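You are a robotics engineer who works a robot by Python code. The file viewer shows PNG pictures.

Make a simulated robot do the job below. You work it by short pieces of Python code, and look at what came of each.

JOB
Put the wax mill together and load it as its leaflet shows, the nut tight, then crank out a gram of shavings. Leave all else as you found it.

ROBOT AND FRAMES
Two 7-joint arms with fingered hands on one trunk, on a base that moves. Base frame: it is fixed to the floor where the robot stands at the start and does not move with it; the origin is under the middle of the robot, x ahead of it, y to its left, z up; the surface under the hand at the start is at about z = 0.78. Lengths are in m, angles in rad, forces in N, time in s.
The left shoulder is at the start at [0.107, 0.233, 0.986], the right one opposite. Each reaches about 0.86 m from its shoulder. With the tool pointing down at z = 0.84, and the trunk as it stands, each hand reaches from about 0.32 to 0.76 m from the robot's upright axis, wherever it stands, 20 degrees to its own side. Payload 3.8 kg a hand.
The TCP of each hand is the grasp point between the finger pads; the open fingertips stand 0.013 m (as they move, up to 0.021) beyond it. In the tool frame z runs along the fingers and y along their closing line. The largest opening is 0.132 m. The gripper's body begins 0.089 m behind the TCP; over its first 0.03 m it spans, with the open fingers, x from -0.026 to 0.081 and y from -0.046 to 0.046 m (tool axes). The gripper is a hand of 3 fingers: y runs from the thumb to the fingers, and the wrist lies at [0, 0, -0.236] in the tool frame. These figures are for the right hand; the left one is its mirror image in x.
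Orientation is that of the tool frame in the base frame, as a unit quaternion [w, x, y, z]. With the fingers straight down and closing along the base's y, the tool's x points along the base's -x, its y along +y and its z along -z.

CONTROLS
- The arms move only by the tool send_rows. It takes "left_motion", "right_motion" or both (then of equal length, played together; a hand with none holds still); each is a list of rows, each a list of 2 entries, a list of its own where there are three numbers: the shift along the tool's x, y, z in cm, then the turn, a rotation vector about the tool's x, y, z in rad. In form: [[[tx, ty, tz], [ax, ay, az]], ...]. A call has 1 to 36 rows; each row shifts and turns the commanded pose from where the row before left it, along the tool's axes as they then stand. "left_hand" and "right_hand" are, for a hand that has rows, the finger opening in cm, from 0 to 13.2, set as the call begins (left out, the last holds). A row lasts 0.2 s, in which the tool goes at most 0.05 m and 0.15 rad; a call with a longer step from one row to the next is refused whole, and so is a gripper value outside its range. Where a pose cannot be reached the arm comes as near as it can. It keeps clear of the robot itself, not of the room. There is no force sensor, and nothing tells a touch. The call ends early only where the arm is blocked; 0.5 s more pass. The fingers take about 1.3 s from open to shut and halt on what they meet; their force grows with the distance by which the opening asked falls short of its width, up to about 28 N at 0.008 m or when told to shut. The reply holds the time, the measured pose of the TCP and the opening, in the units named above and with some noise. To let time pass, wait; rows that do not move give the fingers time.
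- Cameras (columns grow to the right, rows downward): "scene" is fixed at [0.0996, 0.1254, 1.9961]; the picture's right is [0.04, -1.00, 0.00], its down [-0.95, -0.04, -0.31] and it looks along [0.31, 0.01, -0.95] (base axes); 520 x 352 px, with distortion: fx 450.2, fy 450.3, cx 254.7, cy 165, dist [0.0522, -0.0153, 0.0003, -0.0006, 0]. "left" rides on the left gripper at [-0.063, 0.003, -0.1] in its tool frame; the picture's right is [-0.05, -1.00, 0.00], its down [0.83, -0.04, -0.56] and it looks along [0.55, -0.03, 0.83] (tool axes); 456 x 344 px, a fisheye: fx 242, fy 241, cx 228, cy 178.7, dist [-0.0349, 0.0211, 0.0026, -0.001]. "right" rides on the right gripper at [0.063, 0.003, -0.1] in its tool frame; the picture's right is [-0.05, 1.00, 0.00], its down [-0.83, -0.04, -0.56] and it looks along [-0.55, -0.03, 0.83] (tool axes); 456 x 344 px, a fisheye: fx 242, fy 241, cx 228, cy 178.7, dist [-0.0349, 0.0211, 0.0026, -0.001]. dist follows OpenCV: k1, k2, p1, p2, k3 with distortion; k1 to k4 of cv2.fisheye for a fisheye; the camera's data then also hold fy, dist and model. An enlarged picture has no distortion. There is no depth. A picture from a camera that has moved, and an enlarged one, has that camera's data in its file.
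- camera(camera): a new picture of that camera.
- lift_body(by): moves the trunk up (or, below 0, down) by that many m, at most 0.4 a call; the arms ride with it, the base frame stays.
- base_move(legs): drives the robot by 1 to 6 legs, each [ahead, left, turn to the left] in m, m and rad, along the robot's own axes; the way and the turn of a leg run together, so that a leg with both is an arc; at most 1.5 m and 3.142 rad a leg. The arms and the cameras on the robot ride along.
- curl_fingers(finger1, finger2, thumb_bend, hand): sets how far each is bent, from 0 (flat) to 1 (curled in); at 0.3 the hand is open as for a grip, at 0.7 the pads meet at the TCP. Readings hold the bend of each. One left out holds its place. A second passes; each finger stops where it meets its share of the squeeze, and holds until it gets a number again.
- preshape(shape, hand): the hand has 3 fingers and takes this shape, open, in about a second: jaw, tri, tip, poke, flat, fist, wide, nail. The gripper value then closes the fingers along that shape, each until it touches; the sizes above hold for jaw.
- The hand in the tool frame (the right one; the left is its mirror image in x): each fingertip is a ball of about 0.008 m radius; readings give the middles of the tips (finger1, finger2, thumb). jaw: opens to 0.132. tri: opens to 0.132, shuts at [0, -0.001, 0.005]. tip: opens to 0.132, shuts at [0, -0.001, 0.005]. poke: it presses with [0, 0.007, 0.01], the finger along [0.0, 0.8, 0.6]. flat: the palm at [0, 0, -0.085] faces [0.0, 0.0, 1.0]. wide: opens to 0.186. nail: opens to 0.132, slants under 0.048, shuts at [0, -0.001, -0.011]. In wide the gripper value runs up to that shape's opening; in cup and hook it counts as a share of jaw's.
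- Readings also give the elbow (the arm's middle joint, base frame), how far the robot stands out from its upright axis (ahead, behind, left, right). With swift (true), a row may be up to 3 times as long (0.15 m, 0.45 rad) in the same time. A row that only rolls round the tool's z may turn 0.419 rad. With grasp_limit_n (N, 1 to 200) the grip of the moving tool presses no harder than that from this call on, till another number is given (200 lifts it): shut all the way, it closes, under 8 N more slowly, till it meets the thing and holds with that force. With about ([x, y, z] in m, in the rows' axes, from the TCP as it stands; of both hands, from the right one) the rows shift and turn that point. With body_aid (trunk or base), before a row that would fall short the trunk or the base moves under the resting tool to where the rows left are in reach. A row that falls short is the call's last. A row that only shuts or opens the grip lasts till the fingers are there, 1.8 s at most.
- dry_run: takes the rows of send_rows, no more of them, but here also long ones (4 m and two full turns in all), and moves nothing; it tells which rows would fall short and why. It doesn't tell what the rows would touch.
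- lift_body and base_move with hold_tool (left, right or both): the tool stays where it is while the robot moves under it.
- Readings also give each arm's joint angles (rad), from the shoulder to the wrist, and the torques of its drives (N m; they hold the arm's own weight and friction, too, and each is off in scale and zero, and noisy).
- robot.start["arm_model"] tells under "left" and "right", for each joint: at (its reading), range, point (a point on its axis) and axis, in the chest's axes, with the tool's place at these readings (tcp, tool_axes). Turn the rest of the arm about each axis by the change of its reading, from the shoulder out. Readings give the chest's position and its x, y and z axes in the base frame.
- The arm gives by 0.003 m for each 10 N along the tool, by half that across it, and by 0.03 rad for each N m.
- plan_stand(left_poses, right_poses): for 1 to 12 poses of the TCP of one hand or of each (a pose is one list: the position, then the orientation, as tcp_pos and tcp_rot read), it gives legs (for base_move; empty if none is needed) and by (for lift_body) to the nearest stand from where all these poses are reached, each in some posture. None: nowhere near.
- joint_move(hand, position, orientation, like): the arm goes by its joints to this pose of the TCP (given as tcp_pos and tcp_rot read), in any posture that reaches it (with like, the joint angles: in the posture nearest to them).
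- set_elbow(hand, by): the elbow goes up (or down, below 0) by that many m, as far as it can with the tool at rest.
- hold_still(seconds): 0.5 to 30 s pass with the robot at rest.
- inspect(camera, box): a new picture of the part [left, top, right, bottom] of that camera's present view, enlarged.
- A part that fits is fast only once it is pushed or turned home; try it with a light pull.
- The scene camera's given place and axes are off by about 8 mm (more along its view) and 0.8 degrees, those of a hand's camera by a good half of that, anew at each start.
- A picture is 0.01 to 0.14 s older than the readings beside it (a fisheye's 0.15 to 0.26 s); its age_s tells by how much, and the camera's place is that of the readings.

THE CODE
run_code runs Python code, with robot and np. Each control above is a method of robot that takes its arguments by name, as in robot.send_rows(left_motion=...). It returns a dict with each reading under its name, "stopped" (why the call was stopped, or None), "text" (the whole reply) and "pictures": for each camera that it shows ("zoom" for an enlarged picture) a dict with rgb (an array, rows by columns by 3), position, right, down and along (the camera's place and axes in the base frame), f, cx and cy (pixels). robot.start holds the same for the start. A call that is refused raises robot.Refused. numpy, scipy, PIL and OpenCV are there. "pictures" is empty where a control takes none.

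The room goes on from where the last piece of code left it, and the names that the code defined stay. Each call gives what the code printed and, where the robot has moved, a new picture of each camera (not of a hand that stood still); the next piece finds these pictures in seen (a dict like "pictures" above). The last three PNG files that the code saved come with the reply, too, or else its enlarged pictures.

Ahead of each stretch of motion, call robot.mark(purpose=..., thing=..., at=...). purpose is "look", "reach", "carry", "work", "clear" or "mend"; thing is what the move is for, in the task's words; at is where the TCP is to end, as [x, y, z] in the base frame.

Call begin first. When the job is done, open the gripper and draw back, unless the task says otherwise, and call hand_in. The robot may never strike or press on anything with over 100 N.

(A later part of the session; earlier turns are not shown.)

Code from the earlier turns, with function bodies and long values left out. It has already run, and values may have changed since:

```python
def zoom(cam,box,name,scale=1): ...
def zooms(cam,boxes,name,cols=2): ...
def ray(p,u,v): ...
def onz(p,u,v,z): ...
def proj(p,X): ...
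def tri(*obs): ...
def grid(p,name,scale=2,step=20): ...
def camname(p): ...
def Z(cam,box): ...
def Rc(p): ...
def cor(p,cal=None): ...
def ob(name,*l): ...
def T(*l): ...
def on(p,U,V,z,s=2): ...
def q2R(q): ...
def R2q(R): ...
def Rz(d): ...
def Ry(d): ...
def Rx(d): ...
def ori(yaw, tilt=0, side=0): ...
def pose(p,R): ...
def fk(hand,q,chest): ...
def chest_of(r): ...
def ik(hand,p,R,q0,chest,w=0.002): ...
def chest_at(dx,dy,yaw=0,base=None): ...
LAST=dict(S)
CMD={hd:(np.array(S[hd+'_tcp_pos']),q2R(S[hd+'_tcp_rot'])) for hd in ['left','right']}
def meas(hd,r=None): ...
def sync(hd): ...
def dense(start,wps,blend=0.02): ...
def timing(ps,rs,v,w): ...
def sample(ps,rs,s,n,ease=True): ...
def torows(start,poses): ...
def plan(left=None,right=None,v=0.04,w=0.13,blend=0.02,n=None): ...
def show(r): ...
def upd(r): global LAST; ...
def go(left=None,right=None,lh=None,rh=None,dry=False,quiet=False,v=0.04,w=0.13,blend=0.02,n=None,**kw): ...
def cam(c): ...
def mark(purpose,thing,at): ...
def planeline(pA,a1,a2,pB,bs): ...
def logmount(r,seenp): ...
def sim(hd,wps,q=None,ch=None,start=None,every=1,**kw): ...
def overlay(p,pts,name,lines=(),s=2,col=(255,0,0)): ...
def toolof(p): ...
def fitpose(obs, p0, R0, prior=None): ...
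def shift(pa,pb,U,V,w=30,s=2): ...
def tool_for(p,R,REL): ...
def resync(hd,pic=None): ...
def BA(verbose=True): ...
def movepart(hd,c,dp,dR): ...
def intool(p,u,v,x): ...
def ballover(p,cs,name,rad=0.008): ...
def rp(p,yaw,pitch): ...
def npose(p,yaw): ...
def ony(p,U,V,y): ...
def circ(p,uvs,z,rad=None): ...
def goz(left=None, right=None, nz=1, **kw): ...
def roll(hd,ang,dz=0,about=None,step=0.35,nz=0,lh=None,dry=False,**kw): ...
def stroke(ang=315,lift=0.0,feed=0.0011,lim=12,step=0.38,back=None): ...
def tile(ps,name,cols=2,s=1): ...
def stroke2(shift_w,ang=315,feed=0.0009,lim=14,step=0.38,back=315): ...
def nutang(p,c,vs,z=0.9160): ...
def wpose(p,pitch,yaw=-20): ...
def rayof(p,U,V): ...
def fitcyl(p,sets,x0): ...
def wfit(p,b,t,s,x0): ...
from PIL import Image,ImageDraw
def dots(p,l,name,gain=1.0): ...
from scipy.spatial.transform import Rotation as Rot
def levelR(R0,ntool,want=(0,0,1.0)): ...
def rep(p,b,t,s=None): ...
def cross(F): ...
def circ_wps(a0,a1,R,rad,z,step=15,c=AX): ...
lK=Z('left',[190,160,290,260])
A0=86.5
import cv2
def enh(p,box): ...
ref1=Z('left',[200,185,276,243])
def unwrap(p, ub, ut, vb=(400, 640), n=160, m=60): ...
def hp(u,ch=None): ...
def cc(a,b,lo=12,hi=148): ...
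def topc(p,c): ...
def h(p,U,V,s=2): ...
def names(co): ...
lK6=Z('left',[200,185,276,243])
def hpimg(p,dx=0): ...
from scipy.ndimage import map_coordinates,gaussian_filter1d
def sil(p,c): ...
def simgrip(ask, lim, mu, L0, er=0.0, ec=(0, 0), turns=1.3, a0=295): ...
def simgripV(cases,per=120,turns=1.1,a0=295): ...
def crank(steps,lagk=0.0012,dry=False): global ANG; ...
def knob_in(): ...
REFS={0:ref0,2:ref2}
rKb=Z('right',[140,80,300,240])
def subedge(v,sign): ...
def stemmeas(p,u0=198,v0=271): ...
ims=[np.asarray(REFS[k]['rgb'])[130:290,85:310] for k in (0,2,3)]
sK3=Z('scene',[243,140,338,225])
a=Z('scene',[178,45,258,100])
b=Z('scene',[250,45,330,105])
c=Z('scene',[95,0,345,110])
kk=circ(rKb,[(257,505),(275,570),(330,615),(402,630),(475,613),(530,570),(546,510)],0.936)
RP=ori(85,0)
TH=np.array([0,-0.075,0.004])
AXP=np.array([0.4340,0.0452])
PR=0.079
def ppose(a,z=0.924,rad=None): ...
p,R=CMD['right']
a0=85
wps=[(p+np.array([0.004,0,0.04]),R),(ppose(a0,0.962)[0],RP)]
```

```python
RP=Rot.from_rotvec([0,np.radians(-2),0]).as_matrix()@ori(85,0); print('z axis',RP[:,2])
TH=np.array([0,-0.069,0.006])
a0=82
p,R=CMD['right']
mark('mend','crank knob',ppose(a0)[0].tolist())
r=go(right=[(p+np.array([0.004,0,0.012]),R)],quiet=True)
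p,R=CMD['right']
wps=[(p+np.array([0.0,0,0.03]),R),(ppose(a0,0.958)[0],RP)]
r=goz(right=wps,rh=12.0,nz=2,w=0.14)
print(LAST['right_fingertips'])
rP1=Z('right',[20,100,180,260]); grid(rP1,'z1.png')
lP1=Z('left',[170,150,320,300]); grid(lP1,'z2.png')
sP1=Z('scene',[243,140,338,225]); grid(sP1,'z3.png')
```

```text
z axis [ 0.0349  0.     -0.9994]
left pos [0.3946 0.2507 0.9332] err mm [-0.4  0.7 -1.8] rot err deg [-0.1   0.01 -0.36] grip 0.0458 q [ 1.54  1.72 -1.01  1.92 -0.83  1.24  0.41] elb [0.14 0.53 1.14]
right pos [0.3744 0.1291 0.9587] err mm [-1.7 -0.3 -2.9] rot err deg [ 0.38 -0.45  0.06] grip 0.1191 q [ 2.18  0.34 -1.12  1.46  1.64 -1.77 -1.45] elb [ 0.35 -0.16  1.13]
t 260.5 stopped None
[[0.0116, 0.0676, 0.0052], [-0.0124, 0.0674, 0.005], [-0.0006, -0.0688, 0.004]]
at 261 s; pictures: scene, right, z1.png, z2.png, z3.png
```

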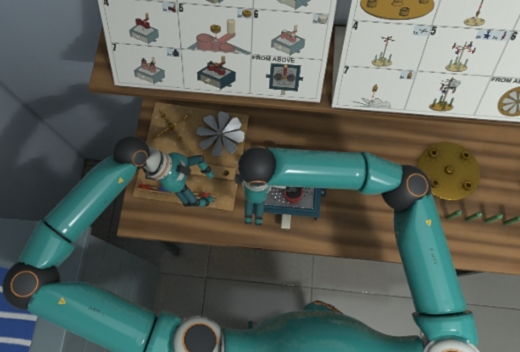

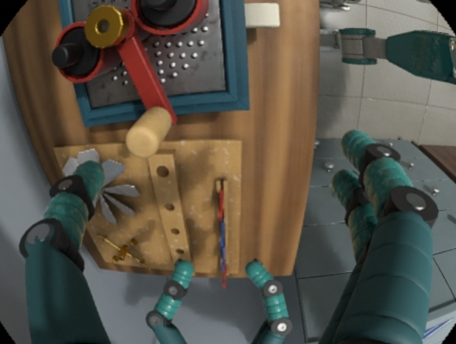

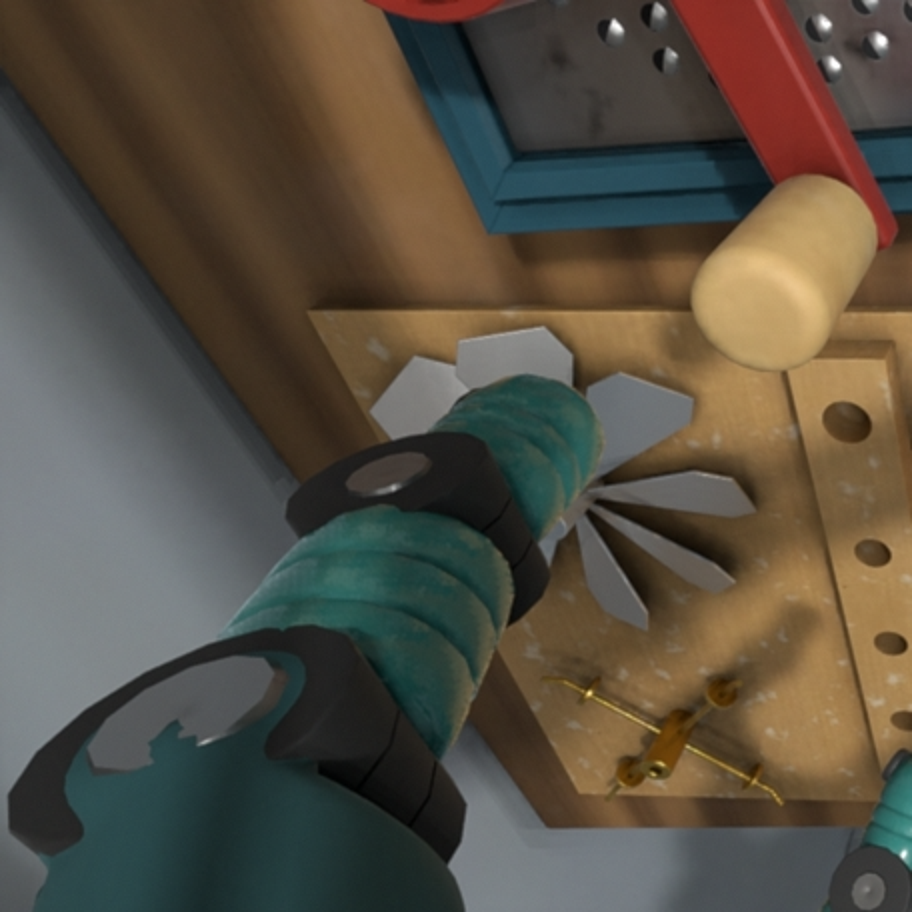

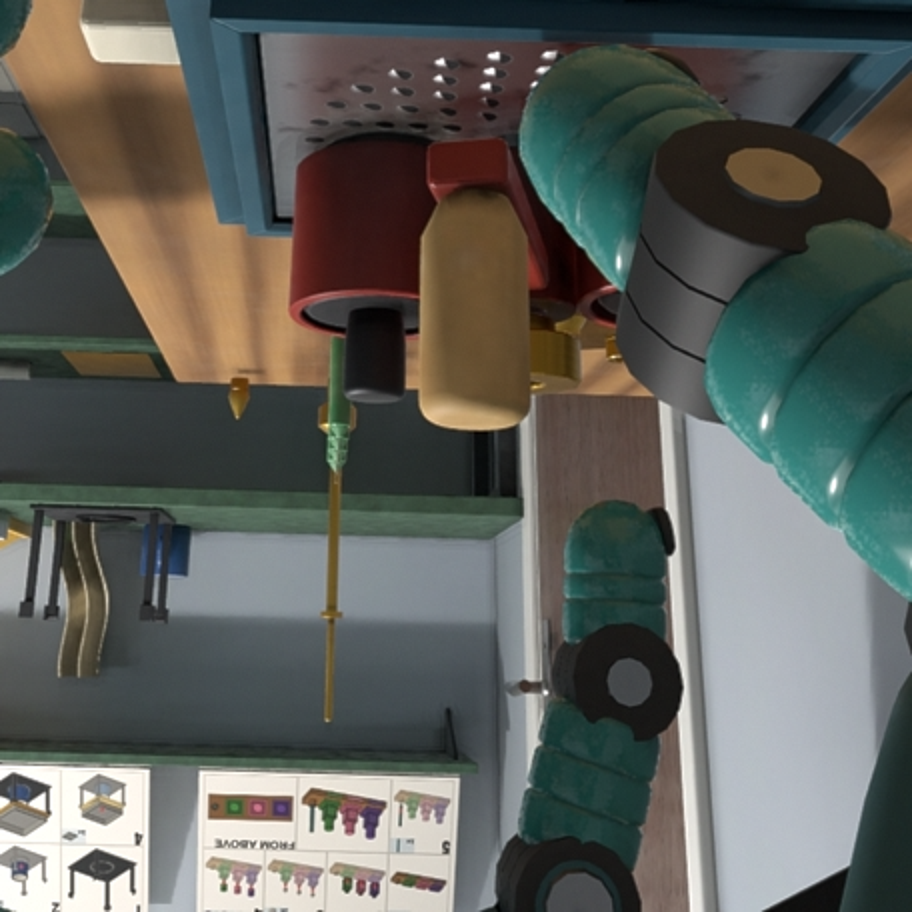

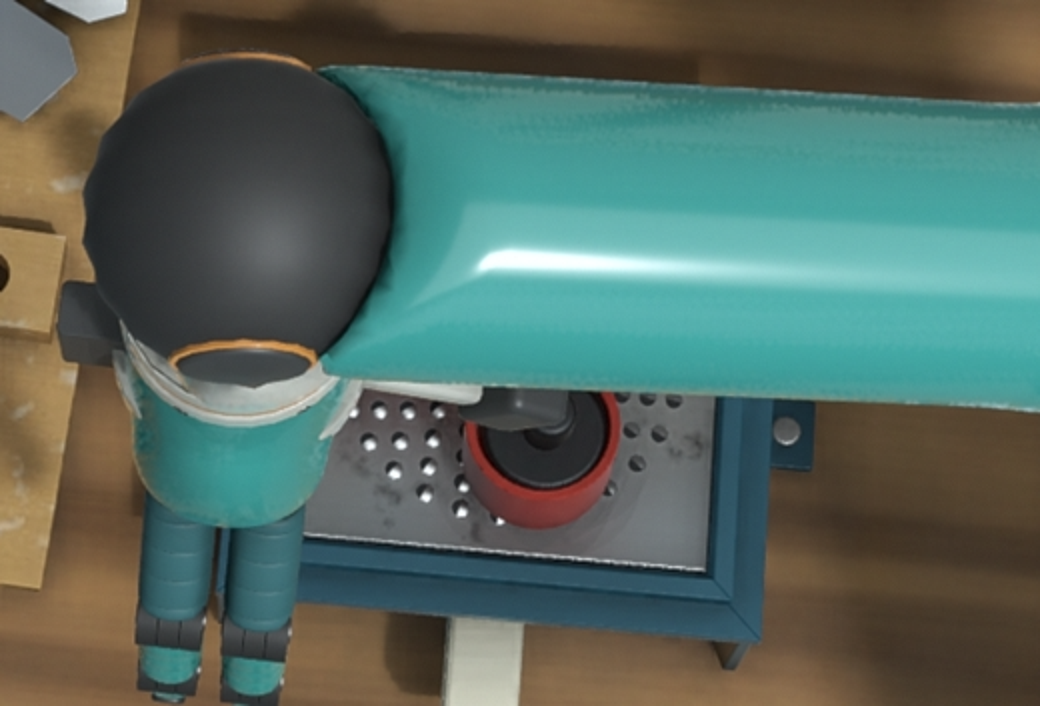

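```python
ZP=0.9265
def push(steps,lagk=0.001):
    global PA
    p,R=CMD['right']; rows=[]; a=PA
    for i,s in enumerate(steps):
        a+=s; sm=0 if i==len(steps)-1 else (abs(s)+abs(steps[i+1]))/2
        q=ppose(a,ZP,PR+lagk*(sm/15.0)**2)[0]
        rows.append([(100*(R.T@(q-p))).tolist(),[0,0,0]]); p=q
    r=robot.send_rows(right_motion=rows); upd(r)
    if r['stopped'] is None: CMD['right']=(p,R); PA=a
    m=np.array(LAST['right_tcp_pos'])-p
    print('t',LAST['time'],'stopped',r['stopped'],'thumb angle',round(PA%360,1),'turns',round((PA+14-A0)/360,2),'err mm',(m*1000).round(1),LAST['right_fingertips'][2],LAST['right_joint torques'])
    return r
mark('reach','crank knob',ppose(82,ZP)[0].tolist())
r=go(right=[ppose(82,ZP)],v=0.012,quiet=True)
PA=82+3*360
mark('work','crank',ppose(270,ZP)[0].tolist())
r=push([4,8]+[12]*14+[6,2,0,0])
rP2=Z('right',[20,100,180,260]); grid(rP2,'z1.png')
lP2=Z('left',[170,130,300,260]); grid(lP2,'z2.png')
sP2=Z('scene',[243,140,338,225]); grid(sP2,'z3.png')
```

```text
t 265.6 stopped None thumb angle 270 turns 3.55 err mm [-1.6 -0.  -2.5] [-0.0006, -0.0688, 0.004] [13.19, 3.31, 6.53, -0.95, -0.21, 0.02, 0.01]
at 266 s; pictures: scene, right, z1.png, z2.png, z3.png
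```

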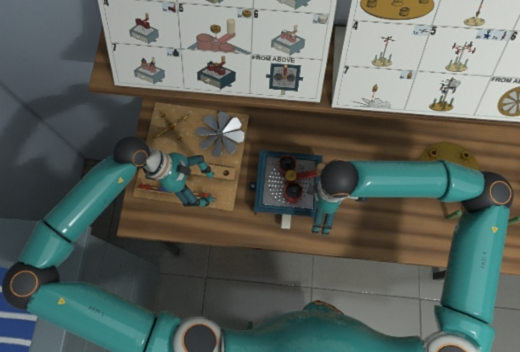

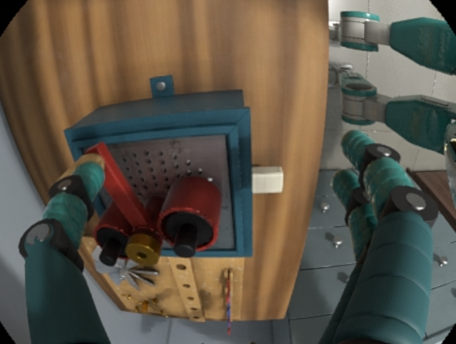

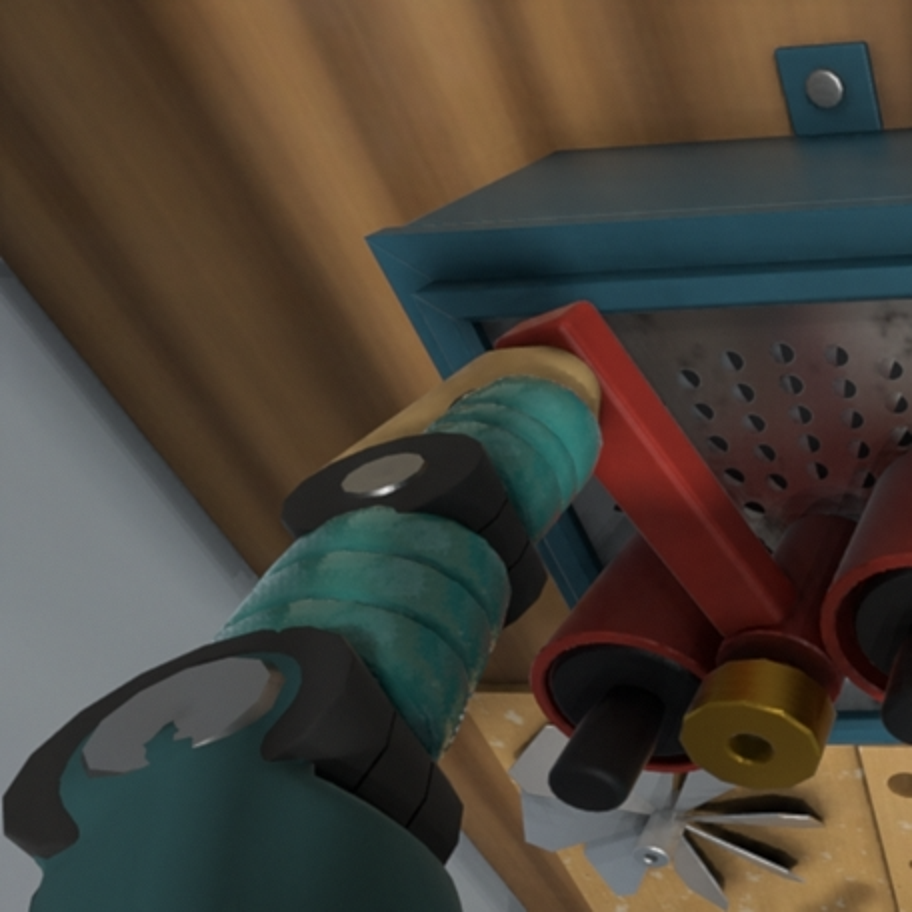

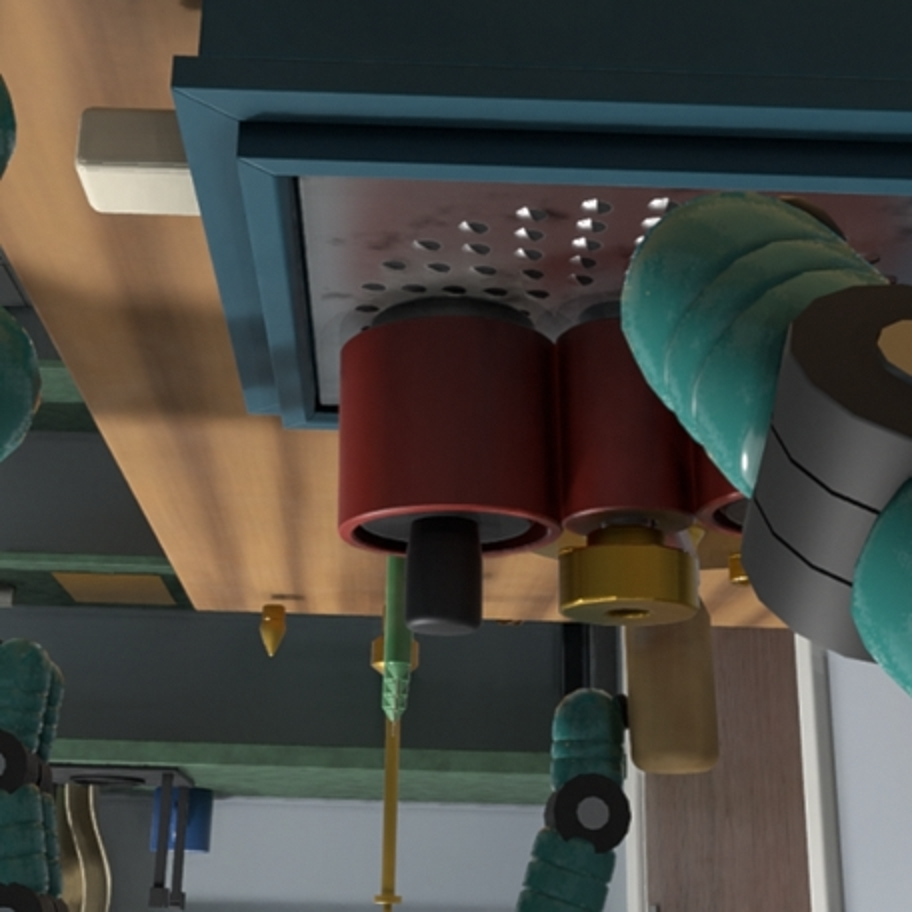

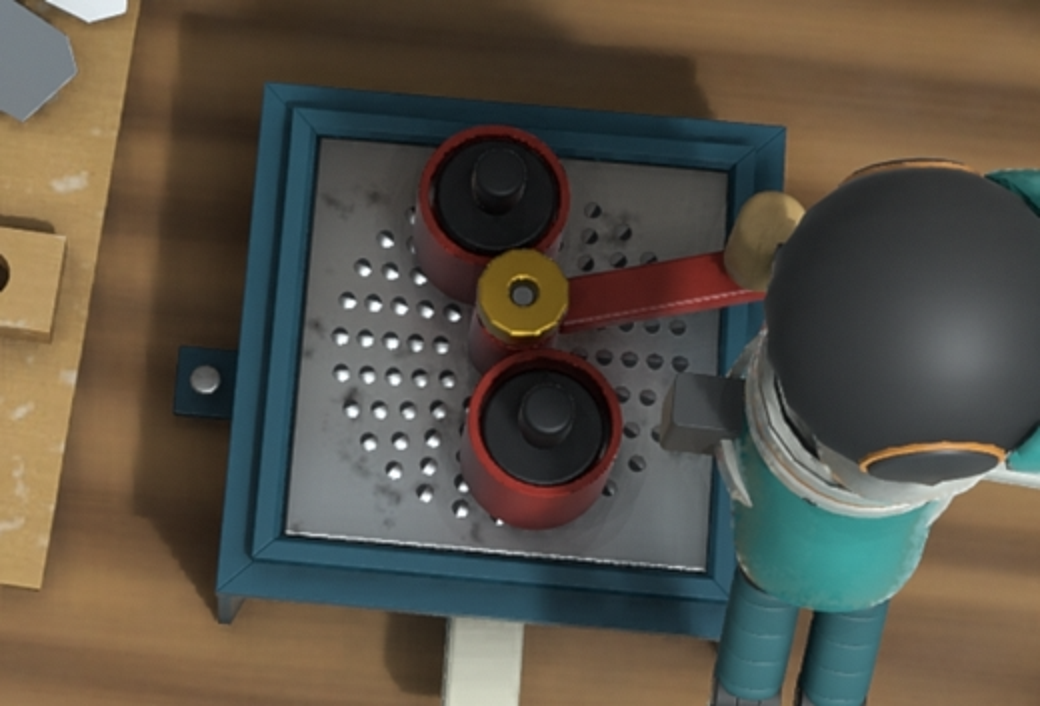

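```python
MEAS={}
def record():
    n=round((PA+14-A0)/360,2)
    MEAS[n]=dict(l=Z('left',[200,185,276,243]),s=Z('scene',[247,140,334,200+15]))
    print(n,stemmeas(MEAS[n]['l'],200,280)); return n
record()
TWO=[5,12]+[(720-17-15)/31]*31+[11,4,0]
print(len(TWO),sum(TWO))
r=push(TWO,lagk=0.0014); n=record()
grid(MEAS[n]['l'],'z1.png'); grid(MEAS[n]['s'],'z2.png')
```

```text
3.55 (np.float64(168.39), np.float64(235.32), np.float64(66.93), 'top', np.float64(280.27), 'bg', np.float64(259.02))
36 720.0
t 273.1 stopped None thumb angle 270.0 turns 5.55 err mm [-1.4 -0.3 -3.9] [-0.0001, -0.0703, 0.0037] [13.55, 3.47, 6.47, -1.11, -0.23, 0.02, -0.07]
5.55 (np.float64(168.49), np.float64(234.95), np.float64(66.46), 'top', np.float64(280.45), 'bg', np.float64(259.19))
at 273 s; pictures: scene, z1.png, z2.png
```

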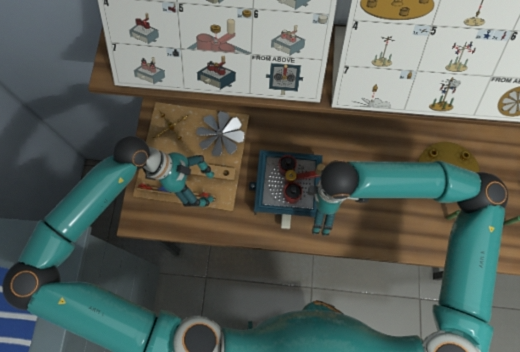

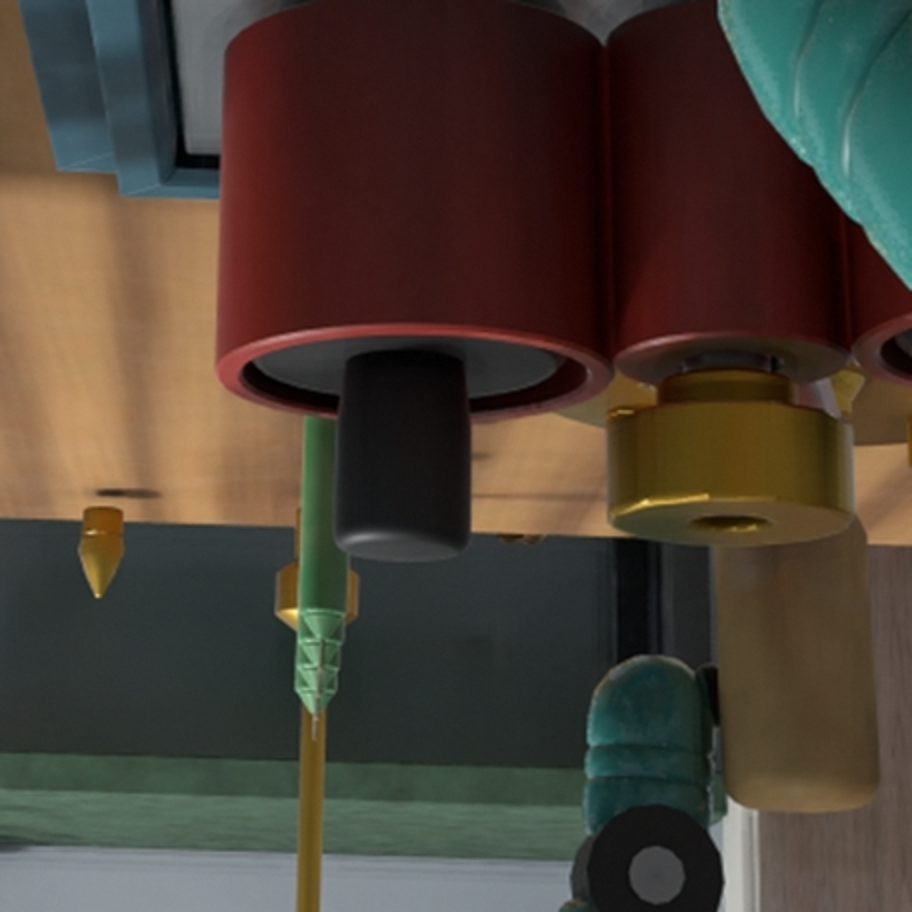

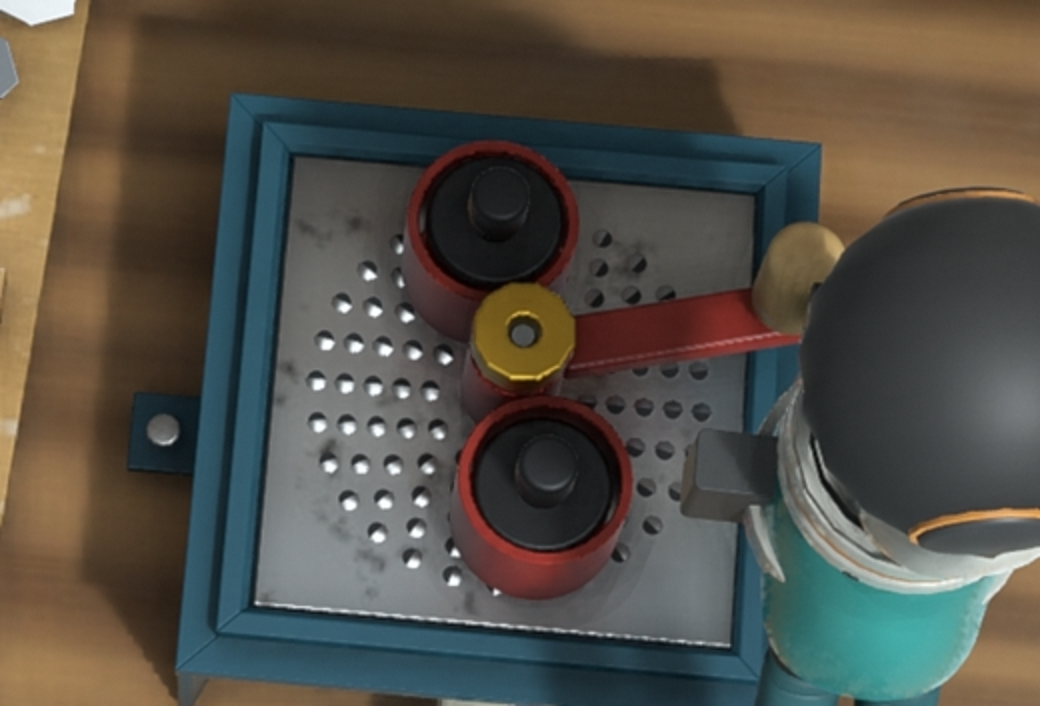

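```python
sD=Z('scene',[255,195,320,240]); grid(sD,'z1.png')
rD9=Z('right',[225,140,305,220]); grid(rD9,'z2.png')
lD9=Z('left',[160,125,236,185]); grid(lD9,'z3.png')
```

```text
at 273 s; pictures: z1.png, z2.png, z3.png
```

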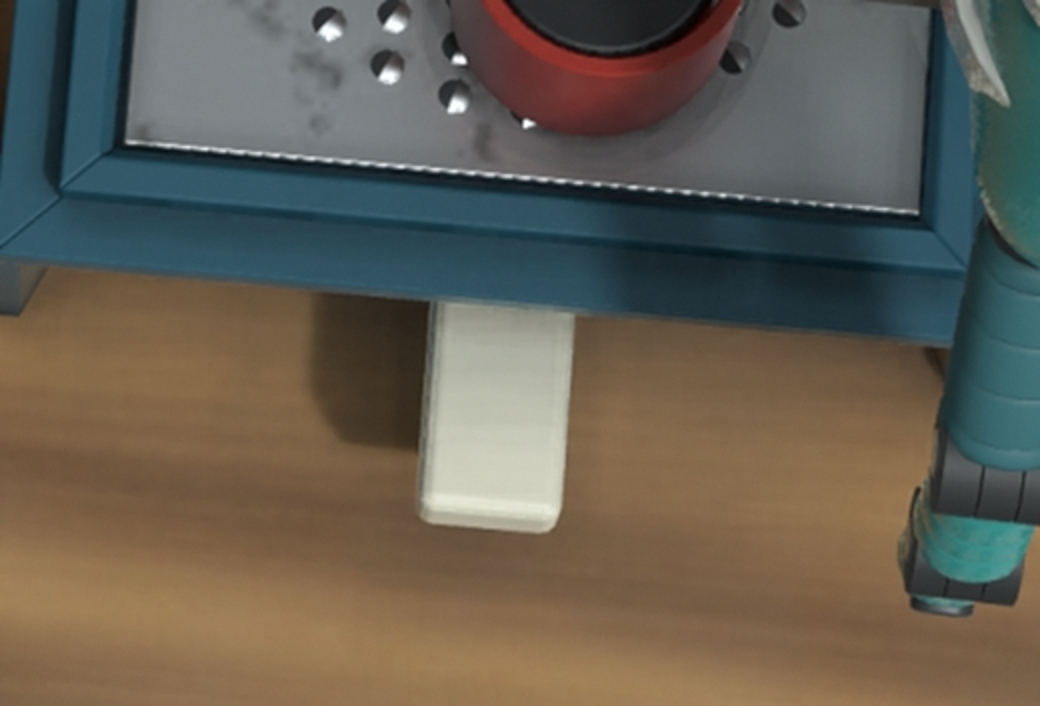

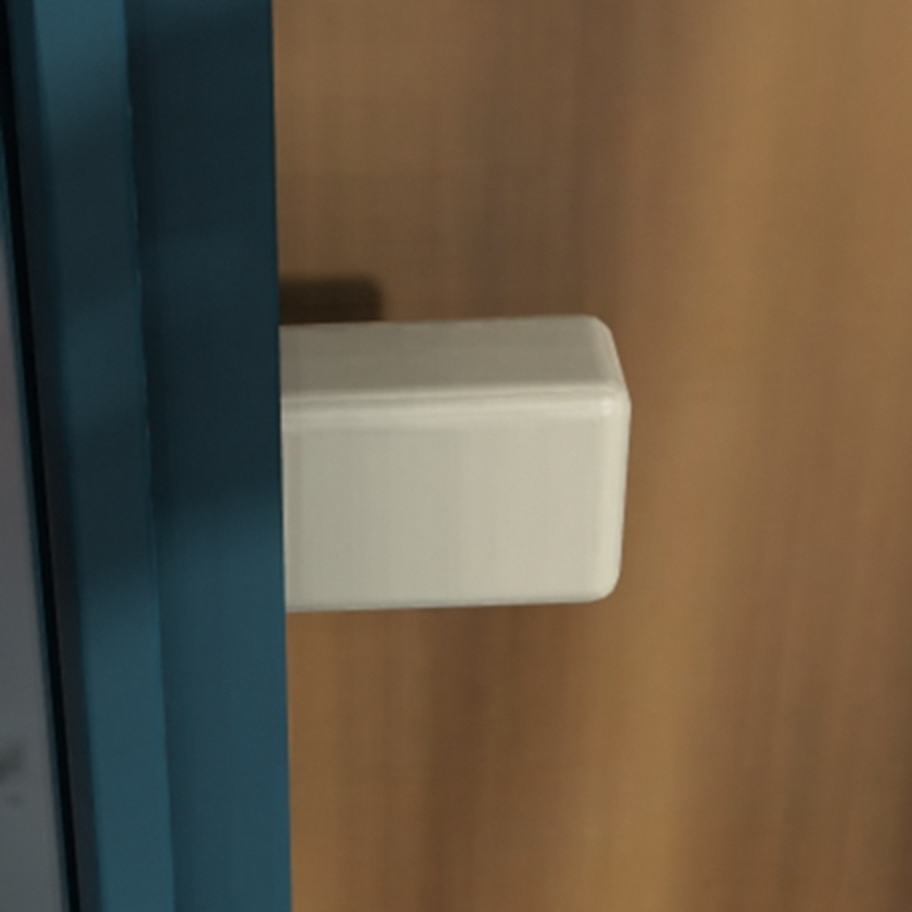

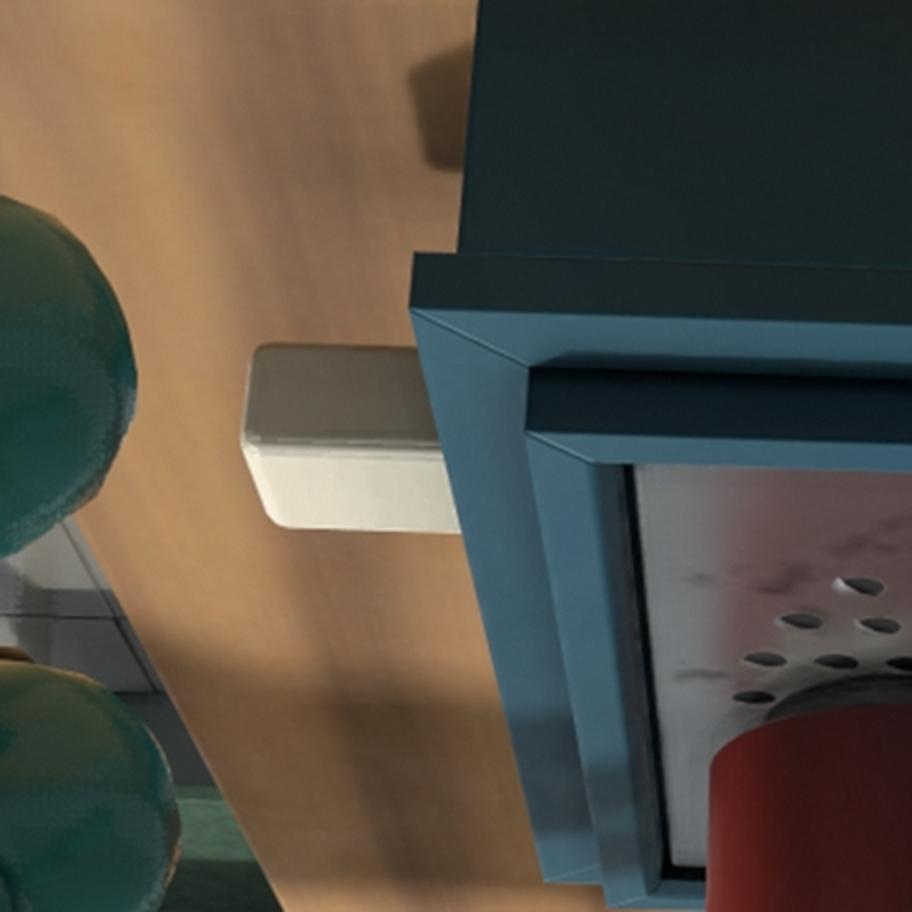

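```python
print(T((sD,426,497),(rD9,617,598),(lD9,242,442)))
print(T((sD,561,503),(rD9,629,402),(lD9,274,526)))
print(ony(lD9,254,345,0.066), on(sD,432,301,0.849), on(sD,575,313,0.849))
RDp=ori(-3.5,15)
HD=np.array([0.334,0.054,0.819])
ud=np.array([np.cos(np.radians(-3.5)),np.sin(np.radians(-3.5)),0])
tH=HD-0.005*RDp[:,2]
p,R=CMD['right']
wps=[(p+np.array([-0.004,0,0.035]),R),(np.array([0.325,0.02,0.955]),ori(35,8)),(tH+np.array([-0.02,0,0.07]),RDp),(tH+np.array([-0.007,0,0.025]),RDp)]
sim('right',wps+[(tH,RDp),(tH-0.075*ud,RDp)],every=2)
go(right=wps+[(tH,RDp),(tH-0.075*ud,RDp)],dry=True)
```

```text
(array([0.3193, 0.0643, 0.8262]), [0.0022, 0.0008, 0.0017])
(array([0.3184, 0.0421, 0.8269]), [0.0027, 0.001, 0.002])
[0.3185 0.066  0.8127] [0.3495 0.0637 0.849 ] [0.3482 0.0402 0.849 ]
   [ 0.363 -0.028  0.949] 0.0 [ 2.    0.79 -1.04  1.96  1.72 -1.79 -1.42] elb [ 0.35 -0.32  1.12] wr [ 0.35 -0.03  1.19] shelf 0.146
   [ 0.352 -0.015  0.962] 0.0 [ 2.04  0.78 -1.03  1.98  1.74 -1.77 -1.14] elb [ 0.35 -0.31  1.13] wr [ 0.34 -0.02  1.2 ] shelf 0.16
   [ 0.342 -0.002  0.96 ] 0.0 [ 2.06  0.76 -1.04  2.02  1.73 -1.73 -0.85] elb [ 0.35 -0.3   1.13] wr [ 0.33 -0.01  1.2 ] shelf 0.176
   [0.331 0.011 0.957] 0.0 [ 2.07  0.73 -1.06  2.05  1.7  -1.7  -0.54] elb [ 0.35 -0.3   1.13] wr [ 0.31 -0.01  1.19] shelf 0.193
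   [0.323 0.025 0.947] 0.0 [ 2.09  0.69 -1.1   2.08  1.65 -1.68 -0.23] elb [ 0.35 -0.28  1.13] wr [0.29 0.01 1.18] shelf 0.211
   [0.319 0.037 0.925] 0.0 [ 2.1   0.63 -1.16  2.1   1.56 -1.68  0.08] elb [ 0.36 -0.26  1.13] wr [0.27 0.03 1.16] shelf 0.23
   [0.314 0.049 0.902] 0.0 [ 2.1   0.54 -1.23  2.09  1.48 -1.7   0.39] elb [ 0.36 -0.23  1.12] wr [0.26 0.05 1.13] shelf 0.248
   [0.328 0.054 0.841] 0.0 [ 2.01  0.5  -1.35  2.05  1.33 -1.64  0.47] elb [ 0.36 -0.23  1.08] wr [0.27 0.06 1.07] shelf 0.251
   [0.273 0.058 0.824] 0.0 [ 2.    0.41 -1.38  2.16  1.3  -1.68  0.66] elb [ 0.36 -0.2   1.07] wr [0.21 0.06 1.05] shelf 0.309
   [0.258 0.059 0.824] 0.0 [ 2.    0.38 -1.38  2.18  1.3  -1.69  0.72] elb [ 0.36 -0.19  1.07] wr [0.2  0.06 1.05] shelf 0.323
18 rows every row is in reach
right fingertips at the last pose, as now bent (base frame): [[0.25, 0.128, 0.813], [0.273, 0.126, 0.82], [0.253, -0.011, 0.817]]
at 273 s; pictures: scene
```

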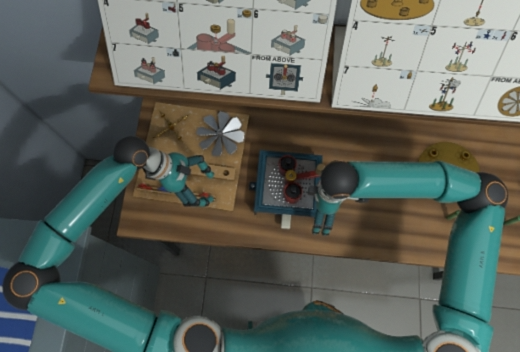

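```python
RDp=ori(-3.5,22)
HD=np.array([0.3325,0.0530,0.8195])
tH=HD-0.005*RDp[:,2]
tHc=tH+np.array([0.0008,-0.0003,0.002])
mark('reach','drawer',tH.tolist())
r=go(right=[(p+np.array([-0.003,0,0.028]),R)],quiet=True)
p,R=CMD['right']
wps=[(np.array([0.335,0.01,0.955]),ori(45,8)),(tHc-0.075*RDp[:,2],RDp),(tHc-0.025*RDp[:,2],RDp)]
r=goz(right=wps,rh=4.0,nz=2,w=0.14)
rE=Z('right',[130,60,310,240]); grid(rE,'z1.png'); print(toolof(rE)[0],tH-0.025*RDp[:,2])
lE=Z('left',[130,120,230,220]); grid(lE,'z2.png')
```

```text
left pos [0.3943 0.2516 0.933 ] err mm [-0.7  1.6 -2. ] rot err deg [-0.1   0.01 -0.36] grip 0.0458 q [ 1.53  1.71 -1.02  1.91 -0.84  1.23  0.41] elb [0.15 0.53 1.14]
right pos [0.3204 0.0531 0.8481] err mm [-1.7 -0.3 -1.2] rot err deg [-0.04 -0.03  0.11] grip 0.0399 q [ 2.07  0.46 -1.42  2.12  1.25 -1.66  0.6 ] elb [ 0.36 -0.21  1.11]
t 277.0 stopped None
[0.3205 0.053  0.85  ] [0.3213 0.0537 0.8473]
at 277 s; pictures: scene, right, z1.png, z2.png
```

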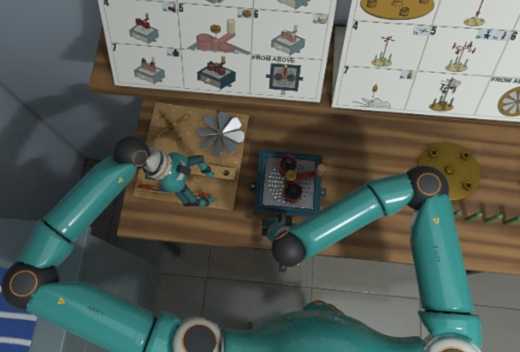

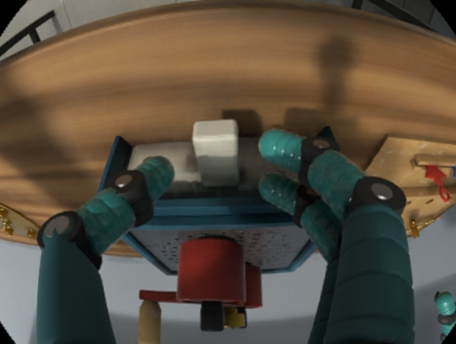

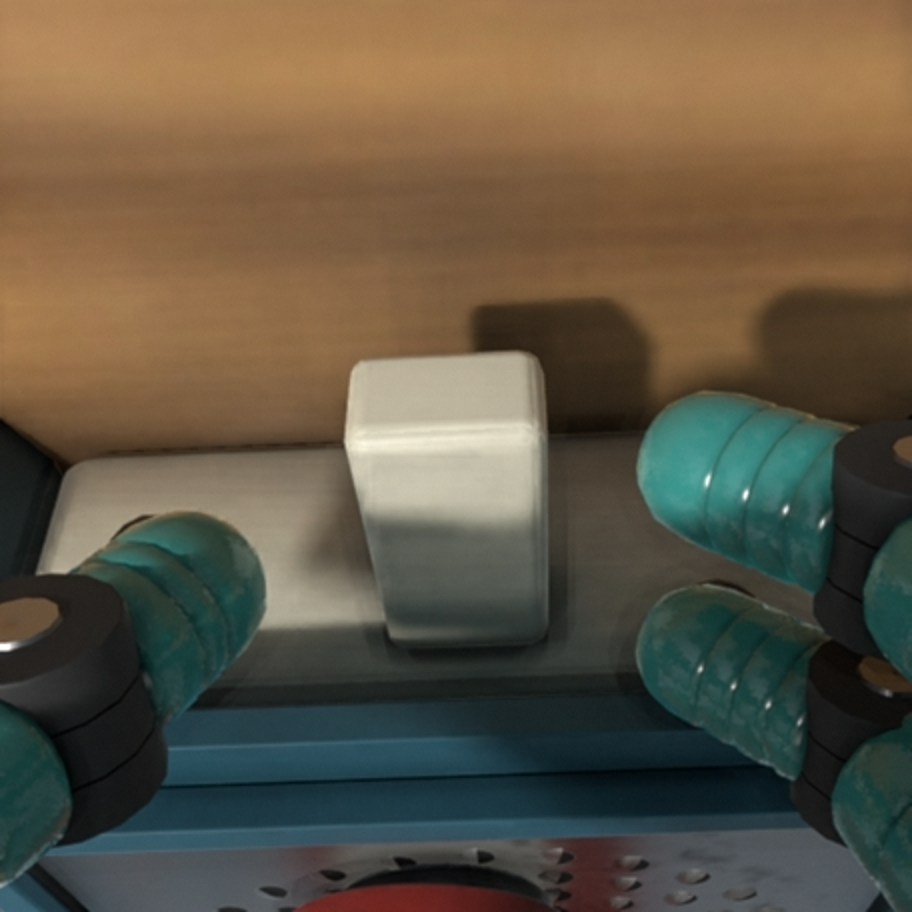

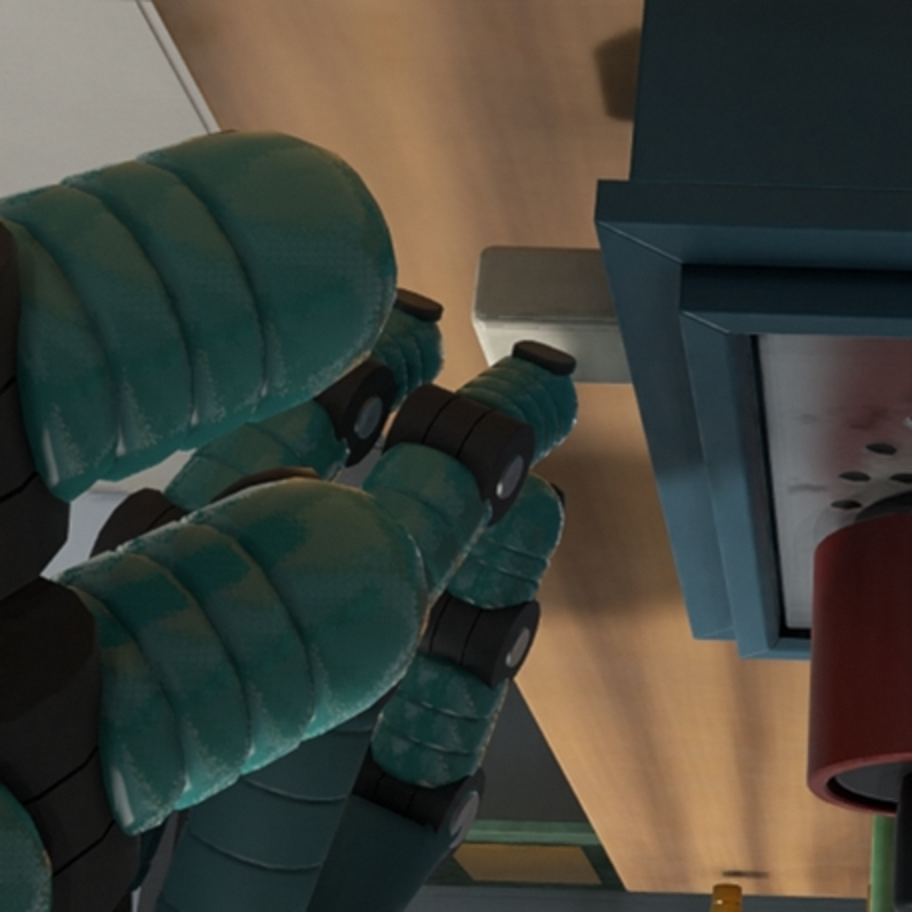

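```python
for uv in ((347,436),(546,426),(389,645),(548,640)): print(on(rE,*uv,0.8265))
print(T((rE,546,426),(lE,473,318)))
p,R=CMD['right']
r=goz(right=[(p+0.025*R[:,2]+np.array([0.0008,0,-0.0015]),R)],nz=1,v=0.012)
r=robot.send_rows(right_motion=[[[0,0,0],[0,0,0]]]*2,right_hand=0,grasp_limit_n=12); upd(r); show(r); print(LAST['right_fingertips'])
rE2=Z('right',[130,60,310,240]); grid(rE2,'z1.png'); print(toolof(rE2)[0],tH)
lE2=Z('left',[130,120,230,220]); grid(lE2,'z2.png')
```

```text
[0.3189 0.0402 0.8265]
[0.3201 0.0634 0.8265]
[0.3636 0.0367 0.8265]
[0.3654 0.0608 0.8265]
(array([0.3188, 0.0641, 0.8261]), [0.0014, 0.0014])
left pos [0.3944 0.2516 0.9329] err mm [-0.6  1.6 -2.1] rot err deg [-0.1   0.06 -0.2 ] grip 0.0458 q [ 1.53  1.71 -1.02  1.91 -0.84  1.23  0.41] elb [0.15 0.53 1.14]
right pos [0.3318 0.0526 0.8212] err mm [-0.4 -0.2 -3.4] rot err deg [-0.04 -0.03  0.11] grip 0.0399 q [ 2.02  0.46 -1.47  2.09  1.18 -1.62  0.58] elb [ 0.36 -0.21  1.09]
t 278.0 stopped None
left pos [0.3944 0.2516 0.9329] err mm [-0.6  1.6 -2.1] rot err deg [-0.1   0.01 -0.36] grip 0.0458 q [ 1.53  1.71 -1.02  1.91 -0.84  1.23  0.41] elb [0.15 0.53 1.14]
right pos [0.3317 0.0525 0.8213] err mm [-0.5 -0.3 -3.3] rot err deg [-0.04 -0.03  0.11] grip 0.0208 q [ 2.02  0.46 -1.47  2.09  1.18 -1.62  0.58] elb [ 0.36 -0.21  1.09]
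t 279.5 stopped None
[[0.0117, 0.0167, 0.0051], [-0.0122, 0.0172, 0.0052], [0.0002, -0.0189, 0.004]]
[0.3309 0.0516 0.8232] [0.3306 0.0531 0.8241]
at 279 s; pictures: scene, right, z1.png, z2.png
```

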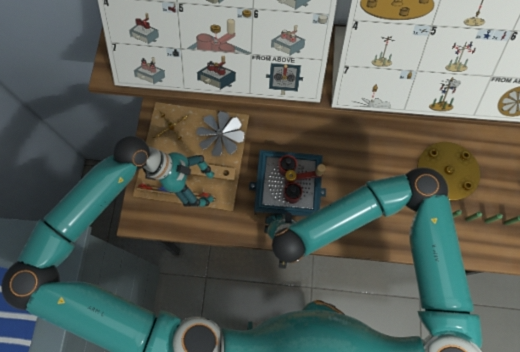

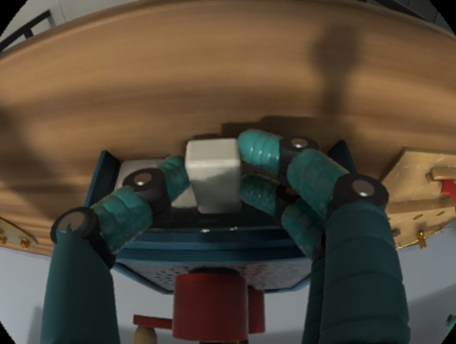

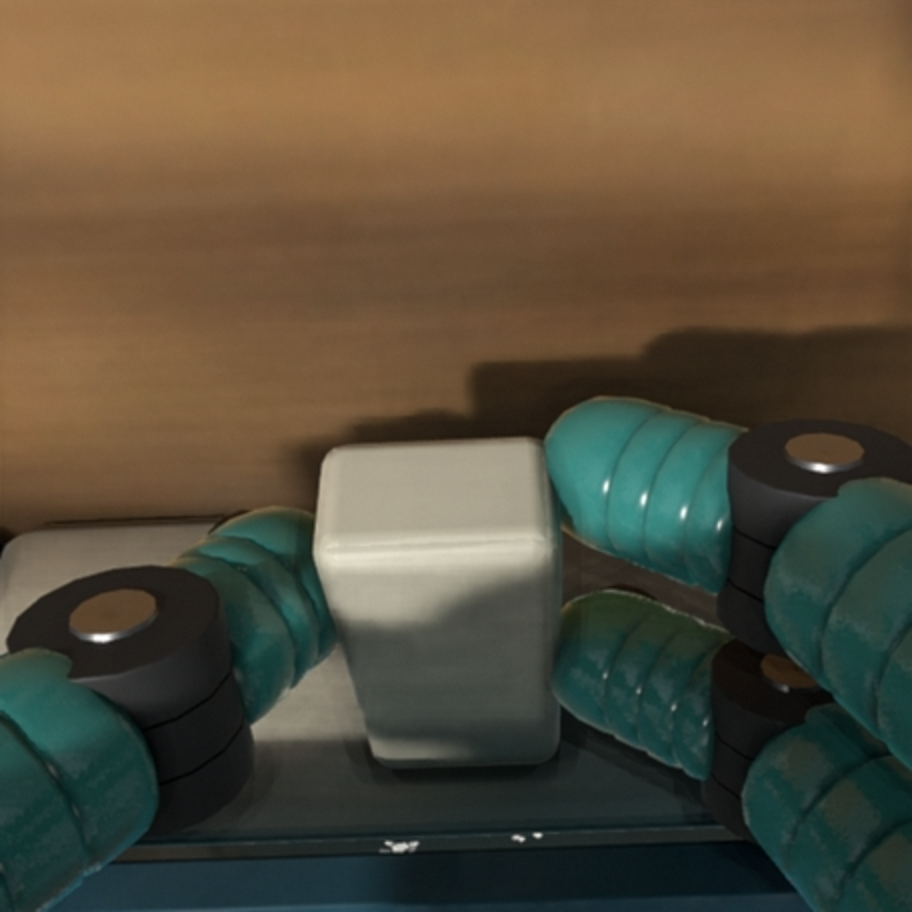

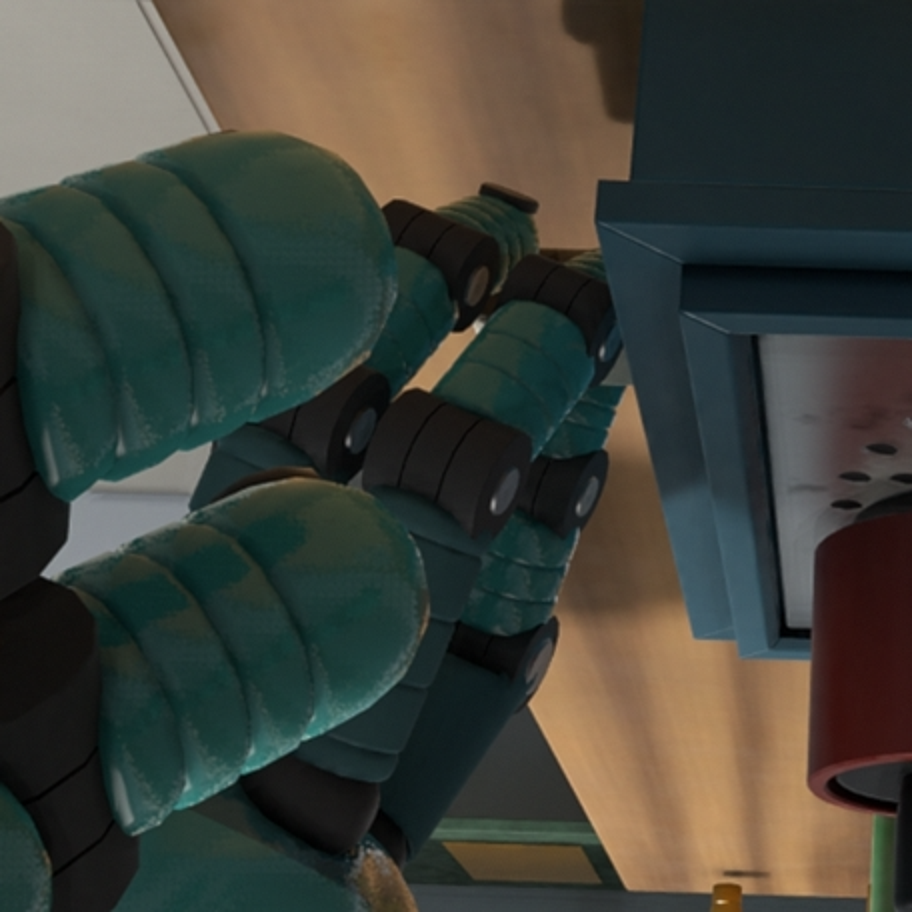

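```python
rE3=Z('right',[180,212,256,250]); grid(rE3,'z1.png'); print(rE3['position'])
rE4=Z('right',[120,205,320,250]); grid(rE4,'z2.png')
```

```text
[0.2358 0.0605 0.8925]
at 279 s; pictures: z1.png, z2.png
```

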